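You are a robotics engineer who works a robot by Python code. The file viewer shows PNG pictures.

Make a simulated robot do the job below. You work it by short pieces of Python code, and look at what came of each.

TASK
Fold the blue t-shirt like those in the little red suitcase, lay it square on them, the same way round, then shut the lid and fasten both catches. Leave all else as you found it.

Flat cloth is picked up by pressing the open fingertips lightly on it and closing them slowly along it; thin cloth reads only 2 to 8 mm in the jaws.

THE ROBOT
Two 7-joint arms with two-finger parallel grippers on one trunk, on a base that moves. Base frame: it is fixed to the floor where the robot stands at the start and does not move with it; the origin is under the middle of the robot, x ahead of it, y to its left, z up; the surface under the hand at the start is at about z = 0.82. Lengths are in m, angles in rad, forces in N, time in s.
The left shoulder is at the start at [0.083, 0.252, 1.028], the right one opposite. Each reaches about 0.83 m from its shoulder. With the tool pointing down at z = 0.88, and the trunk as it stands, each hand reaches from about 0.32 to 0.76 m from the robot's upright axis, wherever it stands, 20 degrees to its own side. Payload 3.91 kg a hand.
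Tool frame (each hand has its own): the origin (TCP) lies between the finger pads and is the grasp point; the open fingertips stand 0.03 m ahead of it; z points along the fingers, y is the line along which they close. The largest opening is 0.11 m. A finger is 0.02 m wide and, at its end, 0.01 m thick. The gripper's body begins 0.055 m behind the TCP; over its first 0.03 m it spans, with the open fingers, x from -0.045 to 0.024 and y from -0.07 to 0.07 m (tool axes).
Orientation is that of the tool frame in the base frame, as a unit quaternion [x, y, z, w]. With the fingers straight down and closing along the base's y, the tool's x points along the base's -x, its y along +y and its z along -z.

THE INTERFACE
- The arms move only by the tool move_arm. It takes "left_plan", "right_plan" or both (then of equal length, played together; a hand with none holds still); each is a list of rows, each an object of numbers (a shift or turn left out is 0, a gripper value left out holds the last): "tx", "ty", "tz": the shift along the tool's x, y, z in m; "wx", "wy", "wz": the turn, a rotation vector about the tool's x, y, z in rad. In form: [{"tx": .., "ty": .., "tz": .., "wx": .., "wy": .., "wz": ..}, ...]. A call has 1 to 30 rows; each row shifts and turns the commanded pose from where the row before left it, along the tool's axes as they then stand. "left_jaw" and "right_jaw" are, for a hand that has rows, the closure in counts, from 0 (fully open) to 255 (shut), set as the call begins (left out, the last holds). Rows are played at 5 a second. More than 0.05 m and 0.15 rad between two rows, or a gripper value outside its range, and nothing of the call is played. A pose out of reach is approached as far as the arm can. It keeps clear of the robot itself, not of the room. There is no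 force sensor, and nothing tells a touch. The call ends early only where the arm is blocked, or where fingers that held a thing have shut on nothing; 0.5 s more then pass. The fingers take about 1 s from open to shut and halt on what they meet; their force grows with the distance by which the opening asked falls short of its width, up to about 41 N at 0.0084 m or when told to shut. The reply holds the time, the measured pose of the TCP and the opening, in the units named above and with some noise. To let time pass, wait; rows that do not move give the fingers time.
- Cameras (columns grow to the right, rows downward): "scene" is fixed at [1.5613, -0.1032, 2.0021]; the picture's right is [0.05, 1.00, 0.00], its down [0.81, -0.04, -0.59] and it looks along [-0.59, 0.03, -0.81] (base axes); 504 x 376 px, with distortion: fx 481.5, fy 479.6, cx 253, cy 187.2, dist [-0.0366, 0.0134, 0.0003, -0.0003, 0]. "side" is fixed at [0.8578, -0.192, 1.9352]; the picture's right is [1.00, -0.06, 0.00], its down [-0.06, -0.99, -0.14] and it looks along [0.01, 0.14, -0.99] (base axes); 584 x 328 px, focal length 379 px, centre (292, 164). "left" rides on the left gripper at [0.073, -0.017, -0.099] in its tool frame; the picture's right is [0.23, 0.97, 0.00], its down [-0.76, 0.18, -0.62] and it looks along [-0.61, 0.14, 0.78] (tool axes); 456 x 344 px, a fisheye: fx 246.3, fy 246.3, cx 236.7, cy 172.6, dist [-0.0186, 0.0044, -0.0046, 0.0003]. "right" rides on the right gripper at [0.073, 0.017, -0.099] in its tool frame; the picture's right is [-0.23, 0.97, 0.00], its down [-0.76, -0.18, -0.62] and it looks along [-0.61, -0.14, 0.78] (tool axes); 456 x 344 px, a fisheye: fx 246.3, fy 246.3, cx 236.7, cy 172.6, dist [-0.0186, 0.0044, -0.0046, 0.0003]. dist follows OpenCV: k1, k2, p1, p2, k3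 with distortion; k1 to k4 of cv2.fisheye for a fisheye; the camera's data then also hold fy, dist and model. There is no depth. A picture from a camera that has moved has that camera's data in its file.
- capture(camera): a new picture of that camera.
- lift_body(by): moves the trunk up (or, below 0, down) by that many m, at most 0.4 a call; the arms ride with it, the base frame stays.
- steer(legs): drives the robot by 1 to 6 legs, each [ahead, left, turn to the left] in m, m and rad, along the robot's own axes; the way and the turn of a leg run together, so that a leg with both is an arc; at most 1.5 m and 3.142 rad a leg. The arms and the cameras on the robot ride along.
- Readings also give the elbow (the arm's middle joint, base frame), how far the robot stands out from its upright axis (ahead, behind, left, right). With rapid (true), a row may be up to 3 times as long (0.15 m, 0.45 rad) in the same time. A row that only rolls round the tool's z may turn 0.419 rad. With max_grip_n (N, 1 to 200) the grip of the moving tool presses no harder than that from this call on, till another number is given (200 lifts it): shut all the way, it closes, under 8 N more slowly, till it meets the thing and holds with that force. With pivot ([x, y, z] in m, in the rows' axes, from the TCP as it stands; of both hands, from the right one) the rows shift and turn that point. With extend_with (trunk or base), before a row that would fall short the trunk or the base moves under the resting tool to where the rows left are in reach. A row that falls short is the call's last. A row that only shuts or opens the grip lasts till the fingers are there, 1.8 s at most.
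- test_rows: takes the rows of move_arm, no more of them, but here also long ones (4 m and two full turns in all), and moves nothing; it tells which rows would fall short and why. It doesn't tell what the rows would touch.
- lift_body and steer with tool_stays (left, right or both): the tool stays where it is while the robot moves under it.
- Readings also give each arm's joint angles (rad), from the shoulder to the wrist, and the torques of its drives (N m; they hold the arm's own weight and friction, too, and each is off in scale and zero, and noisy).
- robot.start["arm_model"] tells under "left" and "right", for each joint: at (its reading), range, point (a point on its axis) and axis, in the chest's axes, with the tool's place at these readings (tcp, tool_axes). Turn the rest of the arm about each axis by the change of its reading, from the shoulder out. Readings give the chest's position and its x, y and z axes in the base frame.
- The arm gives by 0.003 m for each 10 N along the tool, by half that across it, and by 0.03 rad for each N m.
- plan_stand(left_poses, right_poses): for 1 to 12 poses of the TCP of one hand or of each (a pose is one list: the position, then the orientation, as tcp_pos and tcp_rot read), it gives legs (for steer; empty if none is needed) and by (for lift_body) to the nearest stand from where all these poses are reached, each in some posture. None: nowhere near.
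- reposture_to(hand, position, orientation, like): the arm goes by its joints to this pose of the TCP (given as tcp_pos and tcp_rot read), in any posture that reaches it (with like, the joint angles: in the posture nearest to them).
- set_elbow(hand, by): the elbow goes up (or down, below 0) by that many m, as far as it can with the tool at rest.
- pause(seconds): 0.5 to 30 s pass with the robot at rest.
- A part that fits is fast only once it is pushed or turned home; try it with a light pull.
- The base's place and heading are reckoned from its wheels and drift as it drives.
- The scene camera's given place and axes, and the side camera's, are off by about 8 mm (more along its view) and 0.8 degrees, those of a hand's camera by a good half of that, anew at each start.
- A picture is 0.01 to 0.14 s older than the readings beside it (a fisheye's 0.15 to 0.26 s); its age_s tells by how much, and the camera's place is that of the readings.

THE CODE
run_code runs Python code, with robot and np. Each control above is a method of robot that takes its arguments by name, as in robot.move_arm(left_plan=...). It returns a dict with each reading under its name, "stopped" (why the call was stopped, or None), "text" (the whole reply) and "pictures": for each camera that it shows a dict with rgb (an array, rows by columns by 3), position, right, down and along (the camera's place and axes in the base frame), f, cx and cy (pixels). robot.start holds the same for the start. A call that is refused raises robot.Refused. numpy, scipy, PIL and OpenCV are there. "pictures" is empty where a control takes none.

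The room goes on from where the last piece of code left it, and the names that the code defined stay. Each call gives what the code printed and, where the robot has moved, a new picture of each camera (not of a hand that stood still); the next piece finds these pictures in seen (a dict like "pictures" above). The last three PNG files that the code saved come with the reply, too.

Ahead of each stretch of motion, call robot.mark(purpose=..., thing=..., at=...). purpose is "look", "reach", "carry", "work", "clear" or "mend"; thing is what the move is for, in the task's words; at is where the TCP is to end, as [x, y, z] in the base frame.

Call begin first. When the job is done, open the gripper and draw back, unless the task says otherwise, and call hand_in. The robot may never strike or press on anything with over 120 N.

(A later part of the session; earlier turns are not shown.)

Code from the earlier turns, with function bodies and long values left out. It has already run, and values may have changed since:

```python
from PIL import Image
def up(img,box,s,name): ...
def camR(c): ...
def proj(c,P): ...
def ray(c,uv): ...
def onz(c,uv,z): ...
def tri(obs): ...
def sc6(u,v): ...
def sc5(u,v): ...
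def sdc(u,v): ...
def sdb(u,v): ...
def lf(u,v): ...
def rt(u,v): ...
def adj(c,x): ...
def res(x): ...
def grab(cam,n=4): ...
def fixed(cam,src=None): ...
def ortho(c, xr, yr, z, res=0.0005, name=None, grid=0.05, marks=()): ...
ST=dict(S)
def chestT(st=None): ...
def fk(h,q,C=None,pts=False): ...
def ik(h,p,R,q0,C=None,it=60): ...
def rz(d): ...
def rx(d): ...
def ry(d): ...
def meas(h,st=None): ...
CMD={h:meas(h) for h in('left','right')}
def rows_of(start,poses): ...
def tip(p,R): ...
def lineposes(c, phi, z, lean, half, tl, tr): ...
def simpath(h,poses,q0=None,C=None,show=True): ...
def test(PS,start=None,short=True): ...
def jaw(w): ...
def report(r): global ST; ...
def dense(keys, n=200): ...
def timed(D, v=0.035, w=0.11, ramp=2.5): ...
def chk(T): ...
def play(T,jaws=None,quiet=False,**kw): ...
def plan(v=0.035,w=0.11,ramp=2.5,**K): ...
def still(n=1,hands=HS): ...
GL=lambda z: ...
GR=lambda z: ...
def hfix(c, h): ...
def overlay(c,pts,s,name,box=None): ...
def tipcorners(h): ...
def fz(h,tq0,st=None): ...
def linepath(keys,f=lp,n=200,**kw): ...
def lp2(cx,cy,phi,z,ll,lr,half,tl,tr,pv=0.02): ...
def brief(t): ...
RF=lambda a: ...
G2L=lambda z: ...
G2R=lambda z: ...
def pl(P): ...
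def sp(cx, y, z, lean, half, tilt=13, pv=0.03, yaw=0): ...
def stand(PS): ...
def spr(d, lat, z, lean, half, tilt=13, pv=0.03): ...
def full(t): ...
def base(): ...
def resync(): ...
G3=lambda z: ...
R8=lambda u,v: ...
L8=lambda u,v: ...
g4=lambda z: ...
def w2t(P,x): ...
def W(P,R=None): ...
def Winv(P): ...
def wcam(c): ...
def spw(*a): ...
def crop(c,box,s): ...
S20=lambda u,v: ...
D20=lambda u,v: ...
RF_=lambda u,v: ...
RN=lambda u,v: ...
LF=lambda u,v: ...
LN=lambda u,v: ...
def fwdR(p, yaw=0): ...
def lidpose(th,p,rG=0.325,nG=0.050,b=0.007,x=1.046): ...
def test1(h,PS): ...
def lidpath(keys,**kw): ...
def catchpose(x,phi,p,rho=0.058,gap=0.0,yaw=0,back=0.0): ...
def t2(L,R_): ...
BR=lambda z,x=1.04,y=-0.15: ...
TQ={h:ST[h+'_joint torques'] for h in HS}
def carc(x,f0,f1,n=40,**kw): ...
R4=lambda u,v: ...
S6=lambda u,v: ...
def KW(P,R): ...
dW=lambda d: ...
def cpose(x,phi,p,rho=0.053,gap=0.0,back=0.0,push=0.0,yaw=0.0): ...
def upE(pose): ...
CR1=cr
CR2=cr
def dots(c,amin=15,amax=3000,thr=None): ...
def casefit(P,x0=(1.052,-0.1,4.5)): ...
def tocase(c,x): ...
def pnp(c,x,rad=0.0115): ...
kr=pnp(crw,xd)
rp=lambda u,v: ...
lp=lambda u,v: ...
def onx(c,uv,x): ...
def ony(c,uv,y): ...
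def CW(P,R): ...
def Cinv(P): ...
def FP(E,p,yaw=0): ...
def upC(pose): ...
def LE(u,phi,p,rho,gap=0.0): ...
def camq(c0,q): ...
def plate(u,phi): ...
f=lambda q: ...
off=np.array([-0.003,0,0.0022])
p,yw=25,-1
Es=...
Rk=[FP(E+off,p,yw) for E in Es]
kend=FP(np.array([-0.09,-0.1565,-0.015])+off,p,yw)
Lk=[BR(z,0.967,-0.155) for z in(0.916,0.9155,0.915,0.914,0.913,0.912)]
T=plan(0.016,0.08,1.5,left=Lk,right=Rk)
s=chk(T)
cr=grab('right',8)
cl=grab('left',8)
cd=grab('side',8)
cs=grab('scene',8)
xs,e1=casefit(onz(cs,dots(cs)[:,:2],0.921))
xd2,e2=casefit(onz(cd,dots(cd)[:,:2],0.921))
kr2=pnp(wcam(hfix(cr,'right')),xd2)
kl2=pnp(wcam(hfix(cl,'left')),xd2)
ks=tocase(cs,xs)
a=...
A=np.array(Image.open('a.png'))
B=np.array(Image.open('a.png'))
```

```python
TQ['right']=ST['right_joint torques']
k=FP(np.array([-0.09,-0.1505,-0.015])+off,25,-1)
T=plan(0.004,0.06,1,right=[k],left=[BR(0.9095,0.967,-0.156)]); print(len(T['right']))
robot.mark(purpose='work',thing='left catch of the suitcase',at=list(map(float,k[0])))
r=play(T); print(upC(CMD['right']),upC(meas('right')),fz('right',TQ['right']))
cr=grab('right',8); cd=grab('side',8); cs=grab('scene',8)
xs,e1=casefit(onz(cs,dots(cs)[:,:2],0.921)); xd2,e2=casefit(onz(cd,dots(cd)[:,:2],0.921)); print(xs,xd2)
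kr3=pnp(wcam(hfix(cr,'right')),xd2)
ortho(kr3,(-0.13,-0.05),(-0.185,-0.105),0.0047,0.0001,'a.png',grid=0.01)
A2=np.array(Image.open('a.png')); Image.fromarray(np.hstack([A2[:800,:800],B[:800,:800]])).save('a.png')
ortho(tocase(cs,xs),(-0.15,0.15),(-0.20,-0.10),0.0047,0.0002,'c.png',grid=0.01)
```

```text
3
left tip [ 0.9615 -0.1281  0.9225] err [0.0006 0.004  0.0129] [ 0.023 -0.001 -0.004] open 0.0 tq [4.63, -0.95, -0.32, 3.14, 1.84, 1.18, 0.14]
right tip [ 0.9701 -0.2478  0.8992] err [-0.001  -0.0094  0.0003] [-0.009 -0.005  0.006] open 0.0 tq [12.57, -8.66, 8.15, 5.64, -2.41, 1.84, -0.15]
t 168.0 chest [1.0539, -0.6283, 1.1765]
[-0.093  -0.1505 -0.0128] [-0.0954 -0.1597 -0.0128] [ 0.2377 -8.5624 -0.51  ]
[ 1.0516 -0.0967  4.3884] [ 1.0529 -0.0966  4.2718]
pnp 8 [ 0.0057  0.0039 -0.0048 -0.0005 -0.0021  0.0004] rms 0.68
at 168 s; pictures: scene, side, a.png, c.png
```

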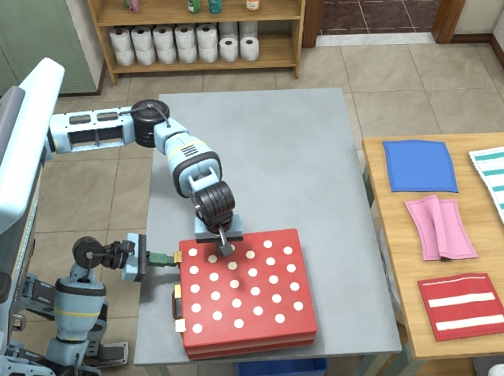

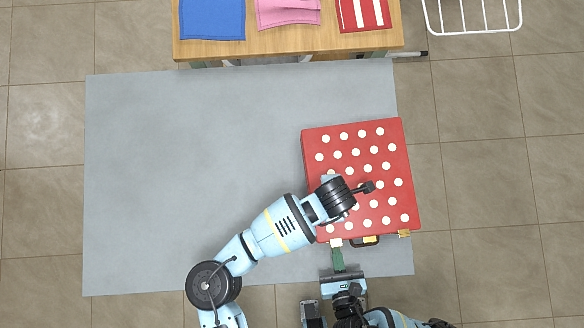

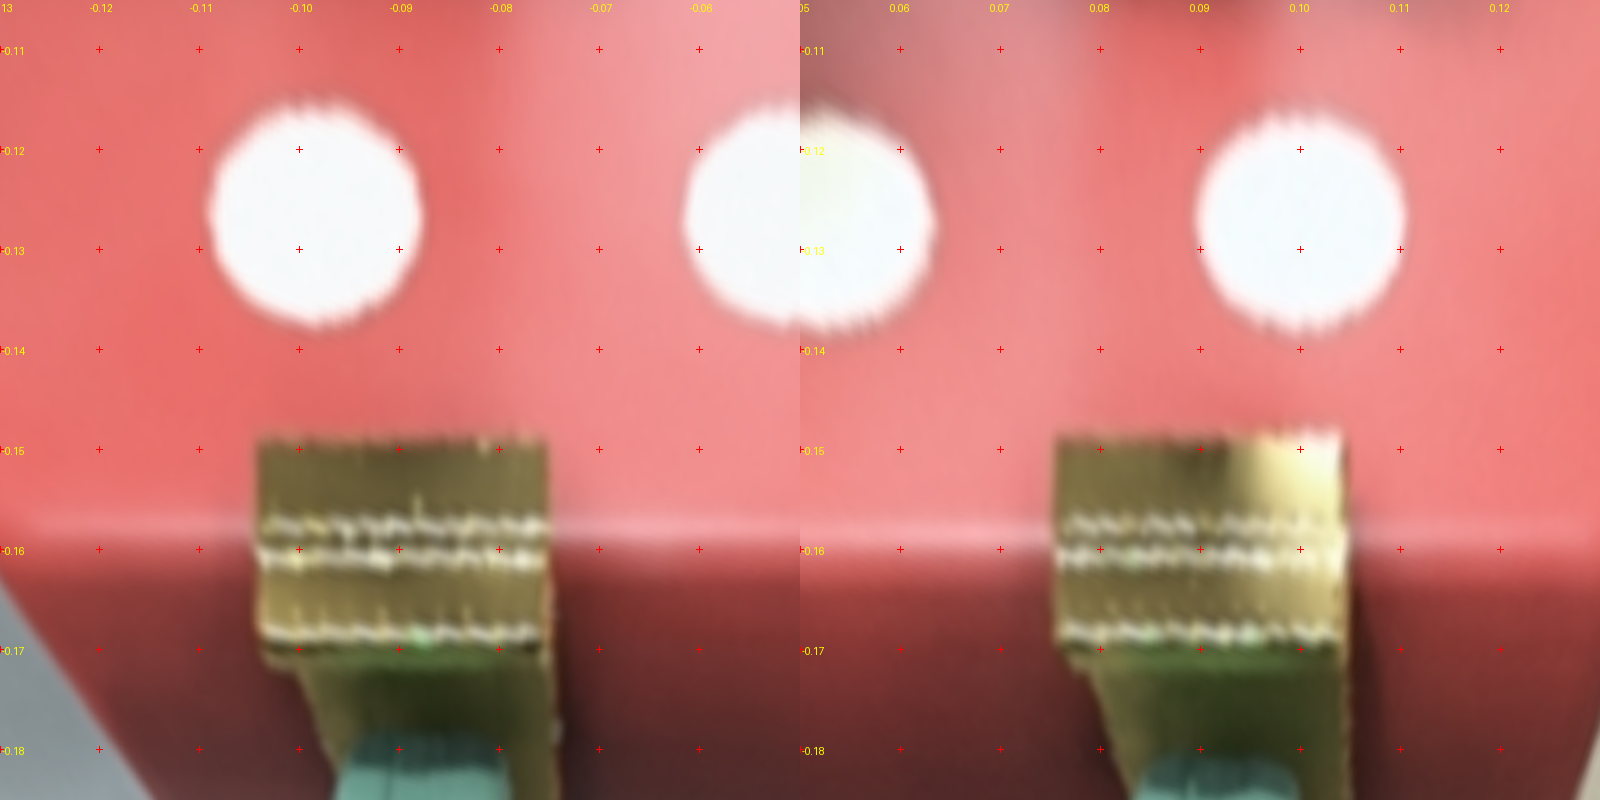

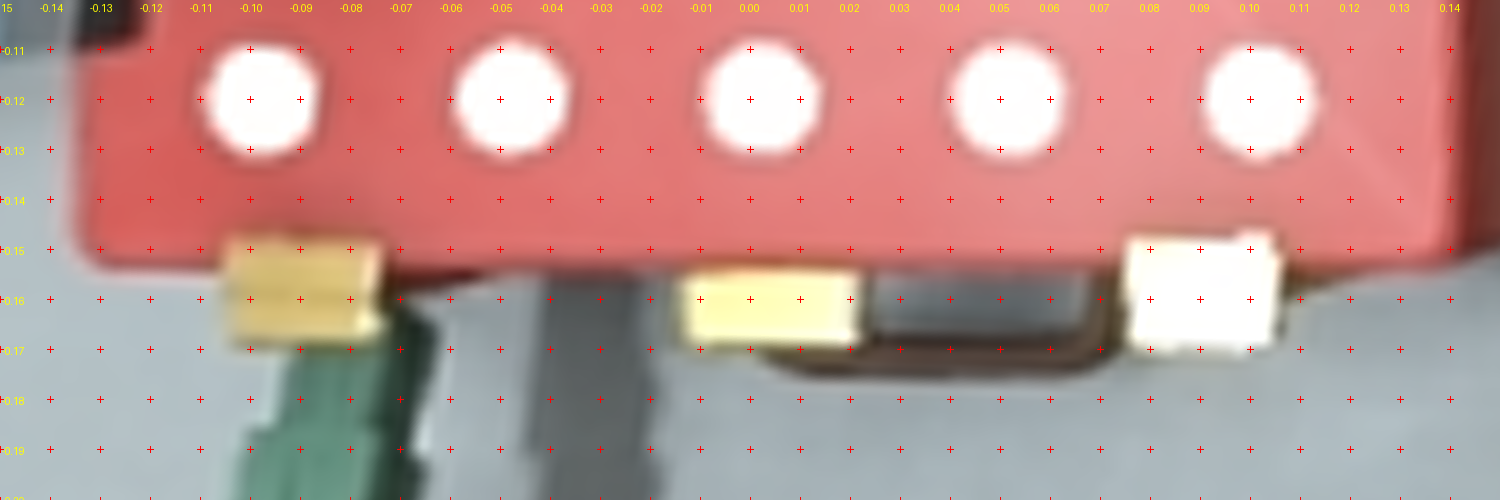

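```python
k1_=pnp(wcam(hfix(CR1,'right')),np.array([1.053,-0.1028,4.3]))
ortho(k1_,(0.05,0.13),(-0.185,-0.105),0.0047,0.0001,'a.png',grid=0.01)
B1=np.array(Image.open('a.png')); Image.fromarray(np.hstack([B1[:800,:800],B[:800,:800]])).save('a.png')
# the right (released) lever seen obliquely from the present place
Image.fromarray(crop(cr,(396,45,456,145),10)).save('b.png')
pts=[[0.0753,-0.161,z] for z in np.arange(-0.07,0.001,0.01)]+[[0.0753,-0.149,0.0047]]
overlay(kr3,pts,10,'c.png',(396,45,456,145))
```

```text
pnp 12 [ 0.0062  0.0041 -0.0035 -0.0019 -0.0014  0.0048] rms 0.13
at 168 s; pictures: a.png, b.png, c.png
```

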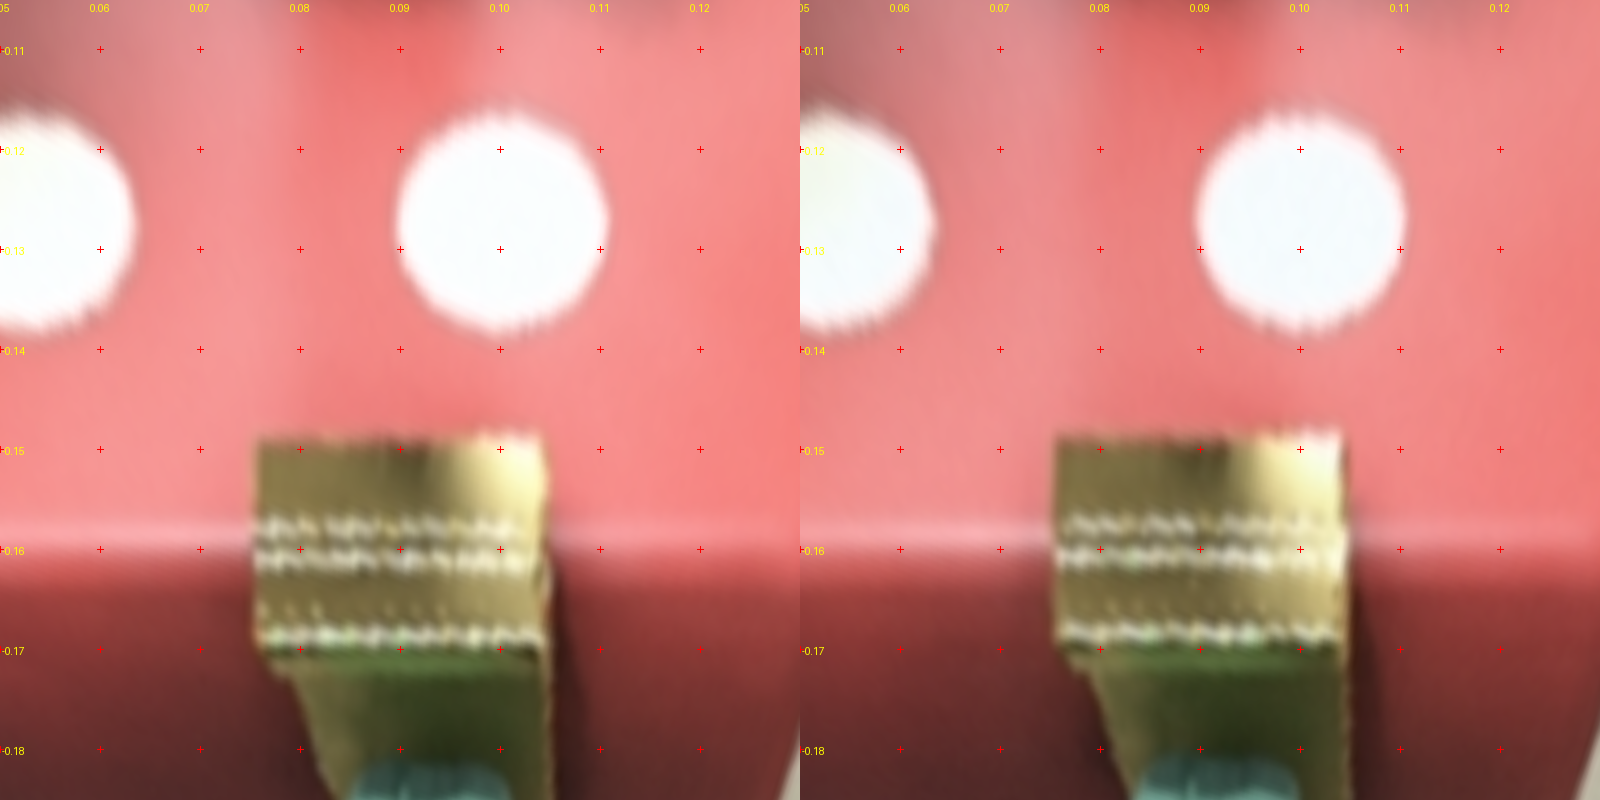

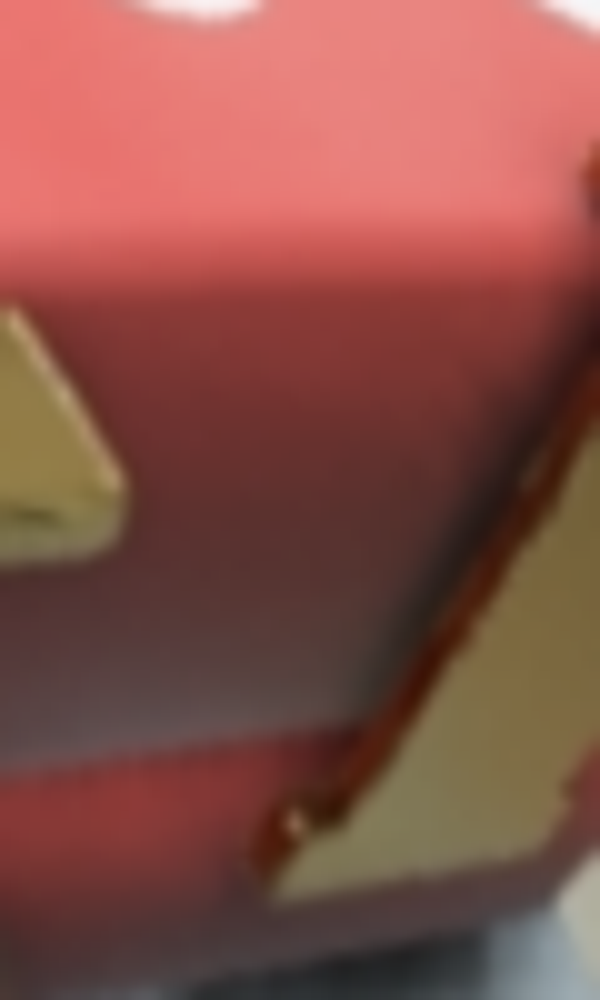

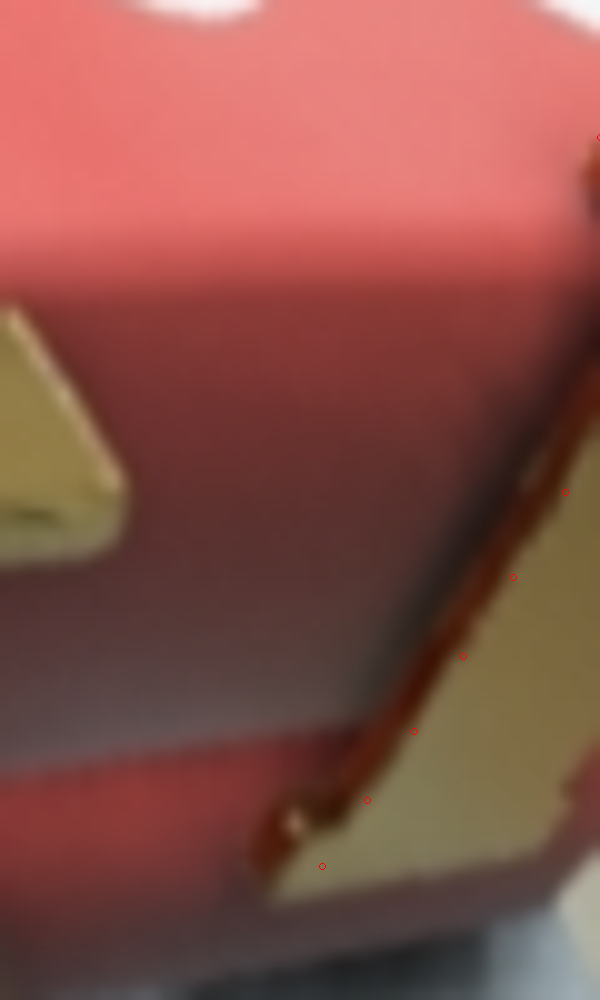

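```python
Rk=[FP([-0.094,-0.170,-0.013],25,-1),FP([-0.092,-0.205,-0.004],26,-1)]
Lk=[BR(0.920,0.967,-0.156),BR(0.955,0.962,-0.157)]
T=plan(0.016,0.08,1.5,left=Lk,right=Rk); s=chk(T); print(len(T['left']),full(s))
R2=[FP([-0.06,-0.235,0.05],33,-1),FP([-0.01,-0.245,0.11],40,-1)]
L2=[BR(1.01,0.93,-0.16),BR(1.06,0.87,-0.17)]
print(t2(Lk+L2,Rk+R2))
if 'fall short' not in s:
    robot.mark(purpose='clear',thing='suitcase',at=list(map(float,Rk[-1][0])))
    r=play(T)
    cr=grab('right',8); cd=grab('side',8); cs=grab('scene',8)
    xs,e1=casefit(onz(cs,dots(cs)[:,:2],0.921)); xd2,e2=casefit(onz(cd,dots(cd)[:,:2],0.921)); print(xs,xd2)
    kr4=pnp(wcam(hfix(cr,'right')),xd2)
    ortho(kr4,(-0.13,0.13),(-0.185,-0.105),0.0047,0.00017,'a.png',grid=0.01)
    Image.fromarray(cr['rgb']).resize((1368,1032),Image.BICUBIC).save('b.png')
    ortho(tocase(cs,xs),(-0.15,0.15),(-0.20,-0.10),0.0047,0.0002,'c.png',grid=0.01)
```

```text
5 everyevery row is in reach
right: row 4 (row 4: the arm would meet the robot's body; short by 0.078 m and 0.122 rad; the last pose is in reach with the trunk moved by 0.05 m
left tip [ 0.957  -0.1328  0.9546] err [ 0.0011  0.0014 -0.0004] [-0.001  0.    -0.003] open 0.0 tq [14.02, -0.17, 9.25, 0.32, 0.05, -0.14, -0.1]
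right tip [ 0.9792 -0.2901  0.9075] err [ 0.      0.0022 -0.0006] [ 0.004 -0.002 -0.001] open 0.0 tq [4.13, -10.05, 1.14, 6.77, -0.76, 0.65, -0.1]
t 169.7 chest [1.0533, -0.6255, 1.1762]
[ 1.0516 -0.0967  4.3919] [ 1.0528 -0.0966  4.2645]
pnp 5 [-0.0087  0.0055 -0.0183  0.055  -0.0374 -0.0591] rms 1.11
at 170 s; pictures: scene, right, left, side, a.png, b.png, c.png
```

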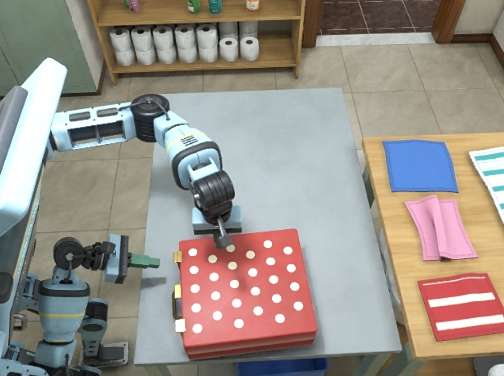

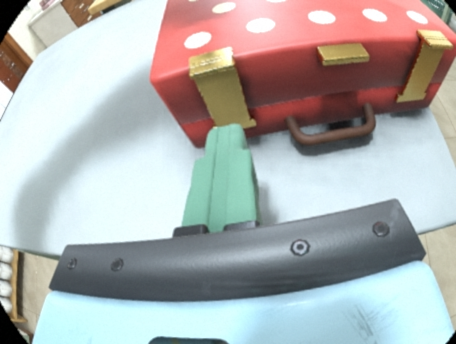

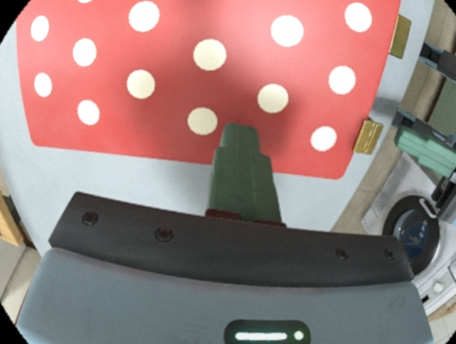

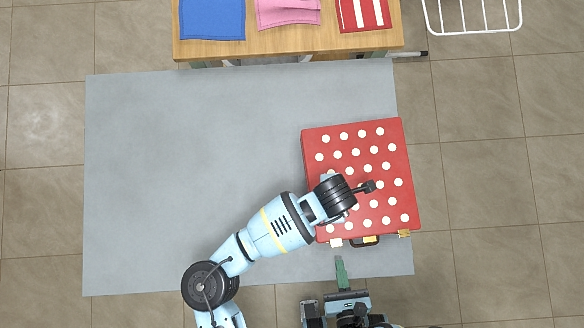

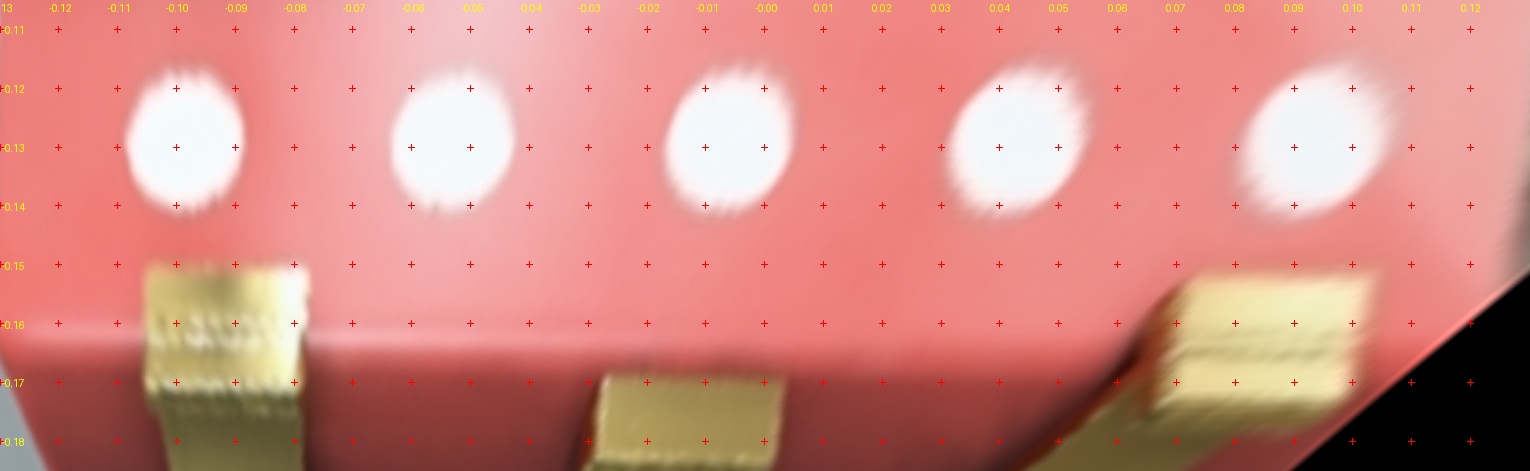

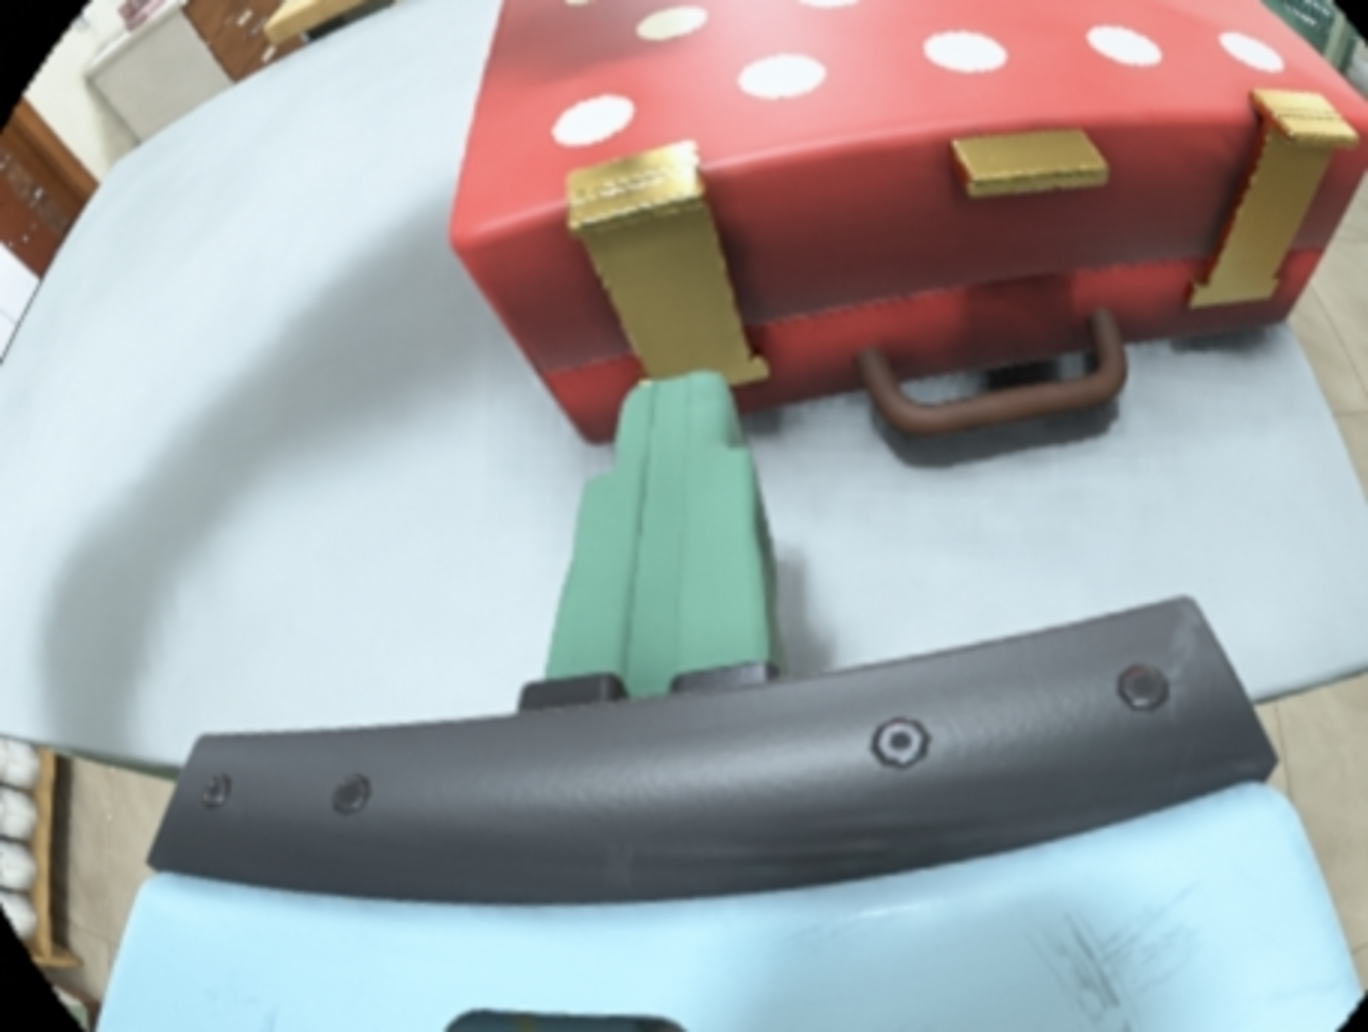

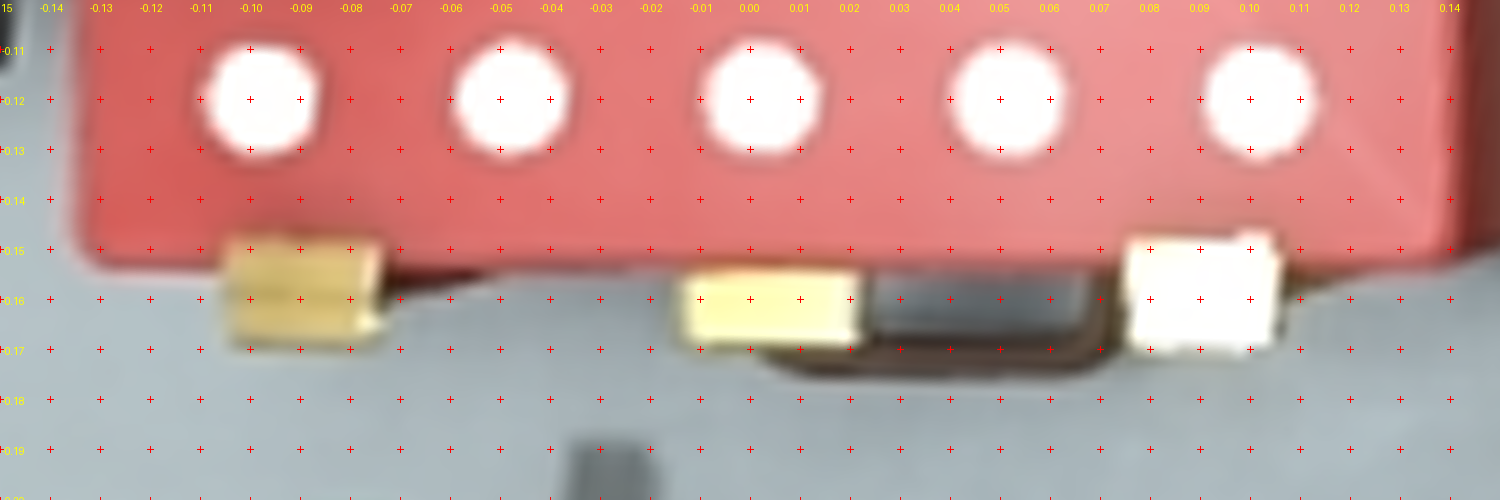

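```python
L2=[BR(1.01,0.93,-0.16),BR(1.06,0.86,-0.17)]
done=False
for R2 in ([FP([-0.095,-0.222,0.05],34,-1),FP([-0.10,-0.228,0.11],45,-1)],
           [FP([-0.095,-0.220,0.05],40,-1),FP([-0.10,-0.222,0.10],55,-1)],
           [FP([-0.095,-0.220,0.045],28,0),FP([-0.10,-0.222,0.09],30,5)]):
    T=plan(0.035,0.09,2,left=L2,right=R2); s=chk(T); print(len(T['left']),full(s))
    if 'fall short' not in s: done=True; break
print(done,[np.round(Winv(k[0]),3) for k in (L2[-1],R2[-1])])
```

```text
7 right: row 4, 5, 6, 7 (row 4: the arm would meet the robot's body; short by 0.017 m and 0.052 rad; the last pose is in reach with the trunk moved by 0.05 m
8 right: row 3, 4, 5, 6, 7 (row 3: the arm would meet the robot's body; short by 0.007 m and 0.035 rad; another posture of the arm reaches the last pose
7 right: row 6 (row 6: the arm would meet the robot's body; short by 0.009 m and 0.017 rad; the last pose is in reach with the trunk moved by 0.05 m
False [array([ 0.858, -0.17 ,  1.09 ]), array([ 0.976, -0.36 ,  1.017])]
at 170 s; pictures: scene, side
```

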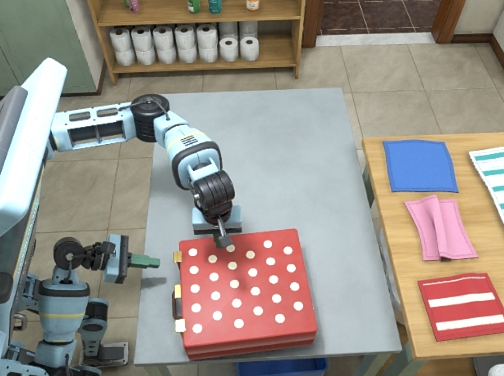

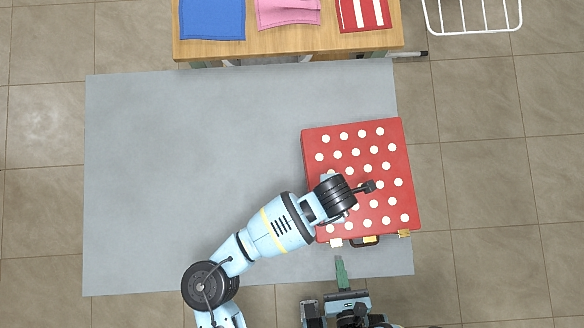

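```python
done=False
for R2 in ([FP([-0.10,-0.218,0.045],24,4),FP([-0.11,-0.222,0.10],22,12)],
           [FP([-0.10,-0.218,0.04],22,2),FP([-0.11,-0.220,0.085],18,6)],
           [FP([-0.10,-0.212,0.04],25,3),FP([-0.11,-0.210,0.085],24,8)],
           [FP([-0.10,-0.210,0.035],25,0),FP([-0.10,-0.208,0.07],24,2)]):
    T=plan(0.035,0.09,2,left=L2,right=R2); s=chk(T); print(len(T['left']),full(s))
    if 'fall short' not in s: done=True; break
if done:
    robot.mark(purpose='clear',thing='suitcase',at=list(map(float,R2[-1][0])))
    r=play(T,jaws={'left':0,'right':0})
    cr=grab('right',4); cd=grab('side',8); cs=grab('scene',8)
    xs,e1=casefit(onz(cs,dots(cs)[:,:2],0.921)); print(xs)
    Image.fromarray(cs['rgb']).resize((1008,752),Image.BICUBIC).save('a.png')
    Image.fromarray(cr['rgb']).resize((1368,1032),Image.BICUBIC).save('b.png')
    ortho(tocase(cs,xs),(-0.15,0.15),(-0.20,-0.10),0.0047,0.0002,'c.png',grid=0.01)
```

```text
7 right: row 6, 7 (row 6: the arm would meet the robot's body; short by 0.007 m and 0.017 rad; the last pose is in reach with the trunk moved by 0.05 m
7 everyevery row is in reach
left tip [ 0.8553 -0.1506  1.0602] err [0.0006 0.0013 0.0002] [-0.001 -0.002 -0.003] open 0.11 tq [13.2, -0.27, 9.3, -1.27, 0.09, 0.0, -0.08]
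right tip [ 0.9635 -0.3057  0.9962] err [ 0.0001  0.0025 -0.0005] [ 0.005  0.    -0.002] open 0.1098 tq [3.88, -11.14, 1.16, 5.59, -0.79, 0.68, -0.12]
t 171.4 chest [1.0534, -0.6253, 1.1751]
[ 1.0516 -0.0967  4.3829]
at 171 s; pictures: scene, right, left, side, a.png, b.png, c.png
```

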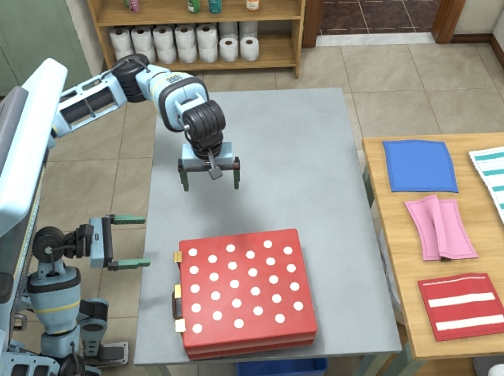

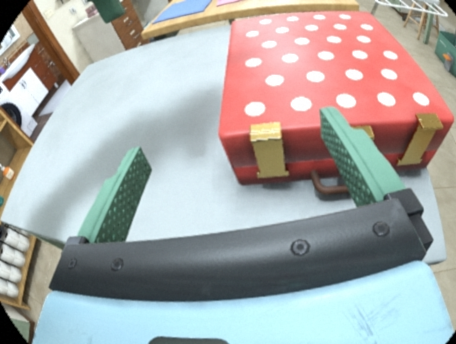

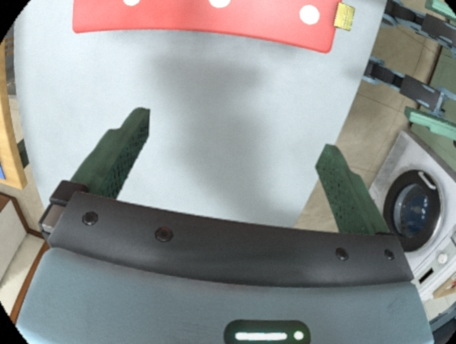

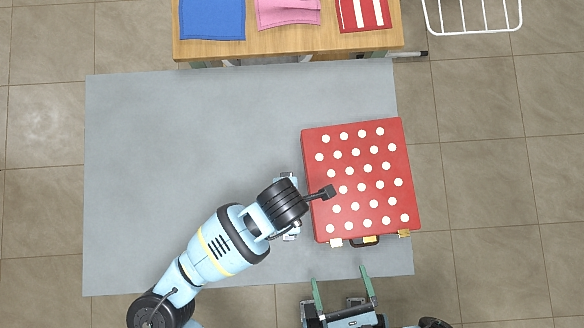

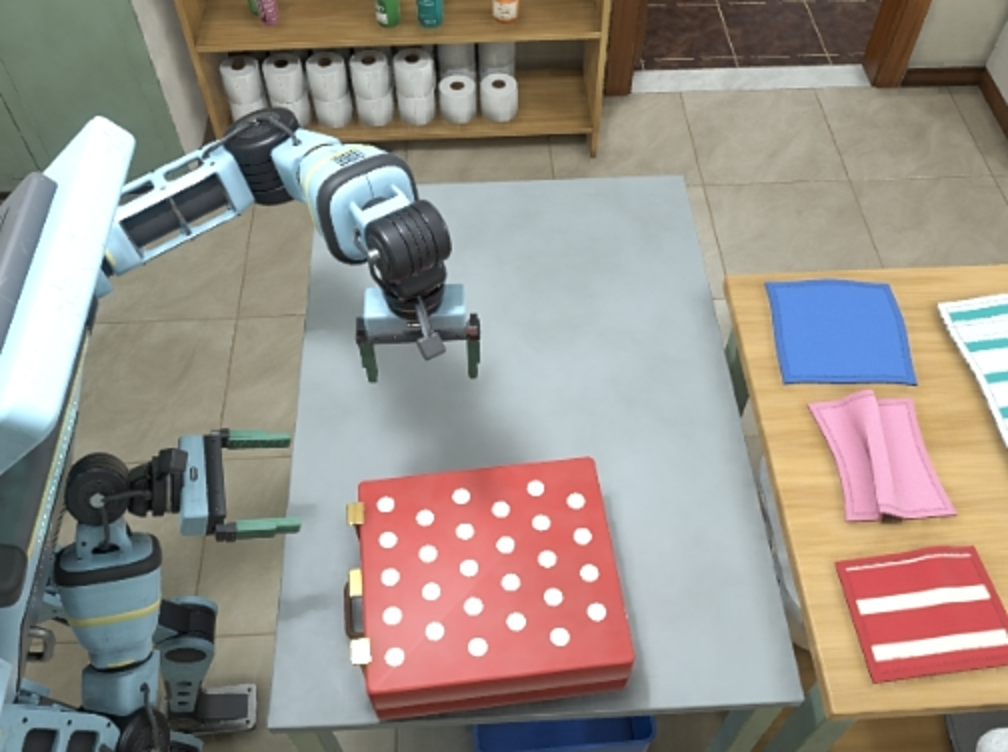

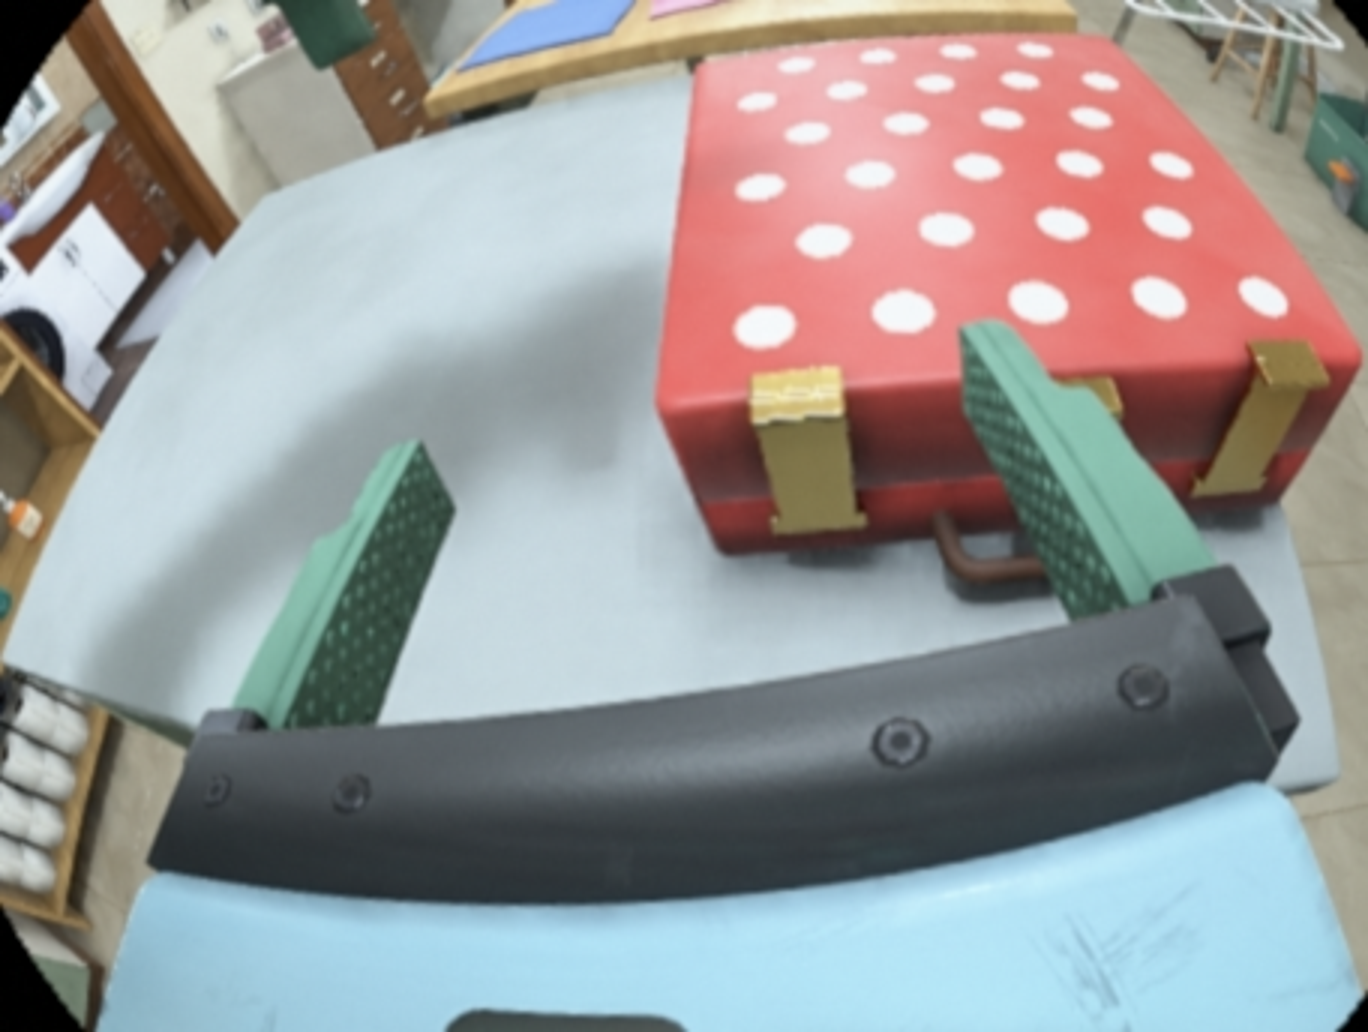

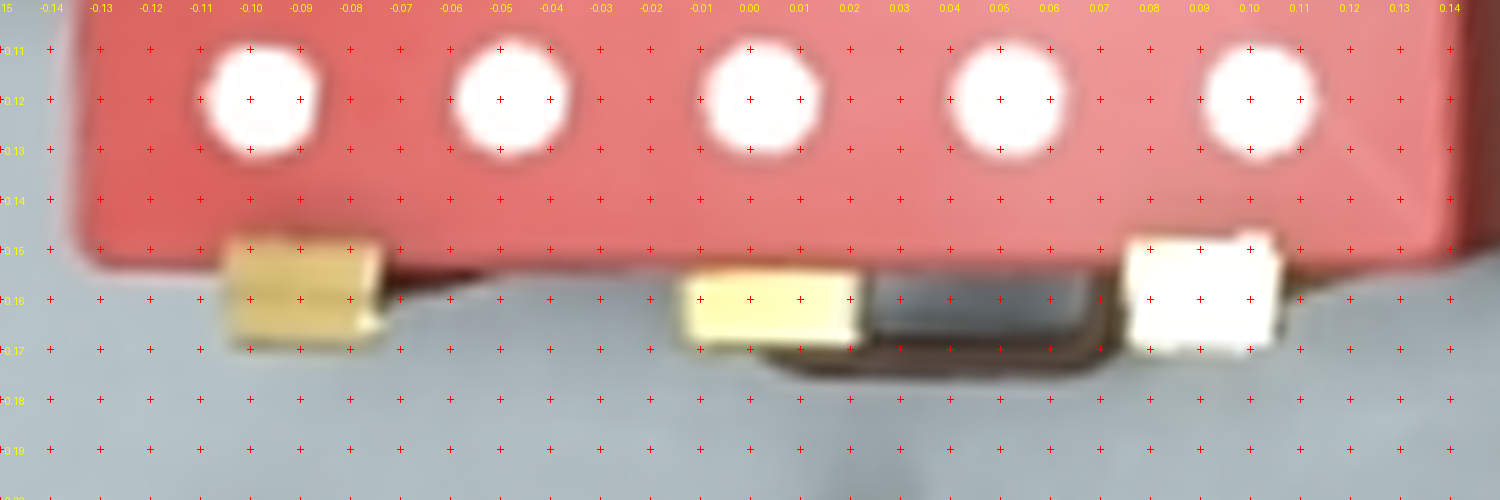

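```python
s0=robot.start['pictures']
Image.fromarray(np.hstack([s0['scene']['rgb'],cs['rgb']])).resize((1512,564),Image.BICUBIC).save('a.png')
Image.fromarray(np.hstack([s0['side']['rgb'],cd['rgb']])).resize((1752,492),Image.BICUBIC).save('b.png')
```

```text
at 171 s; pictures: a.png, b.png
```

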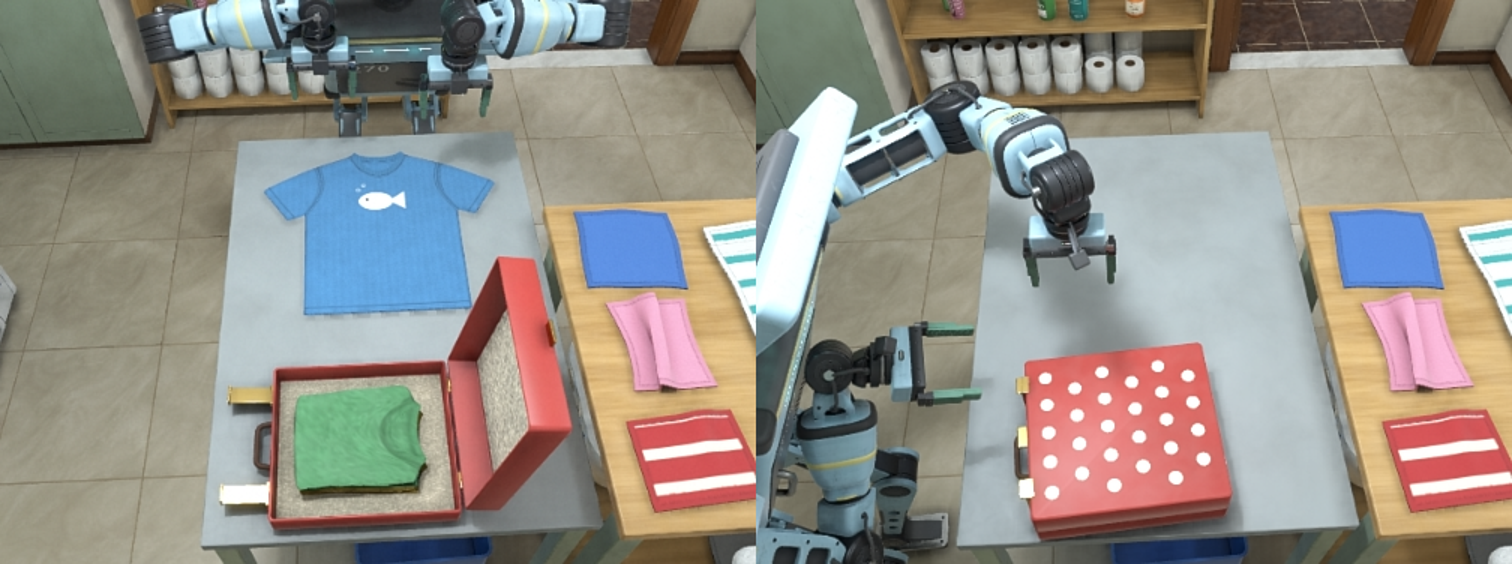

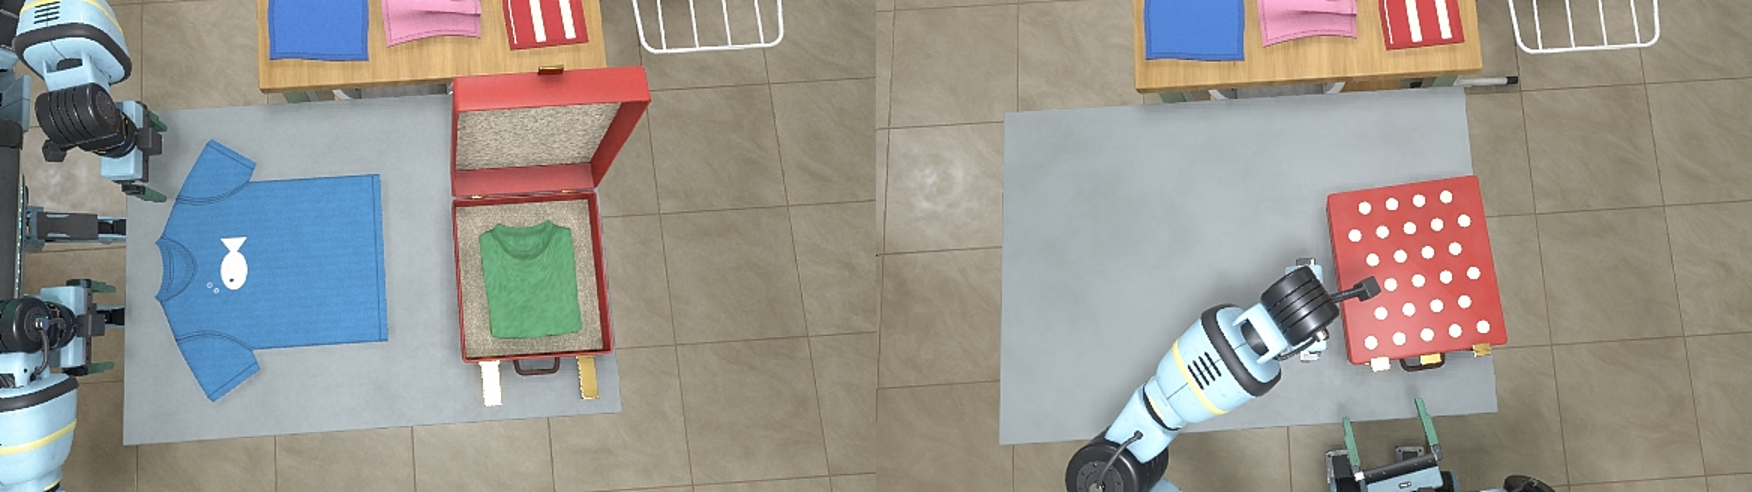

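Request:
hand_in()

```text
Handed in.
```

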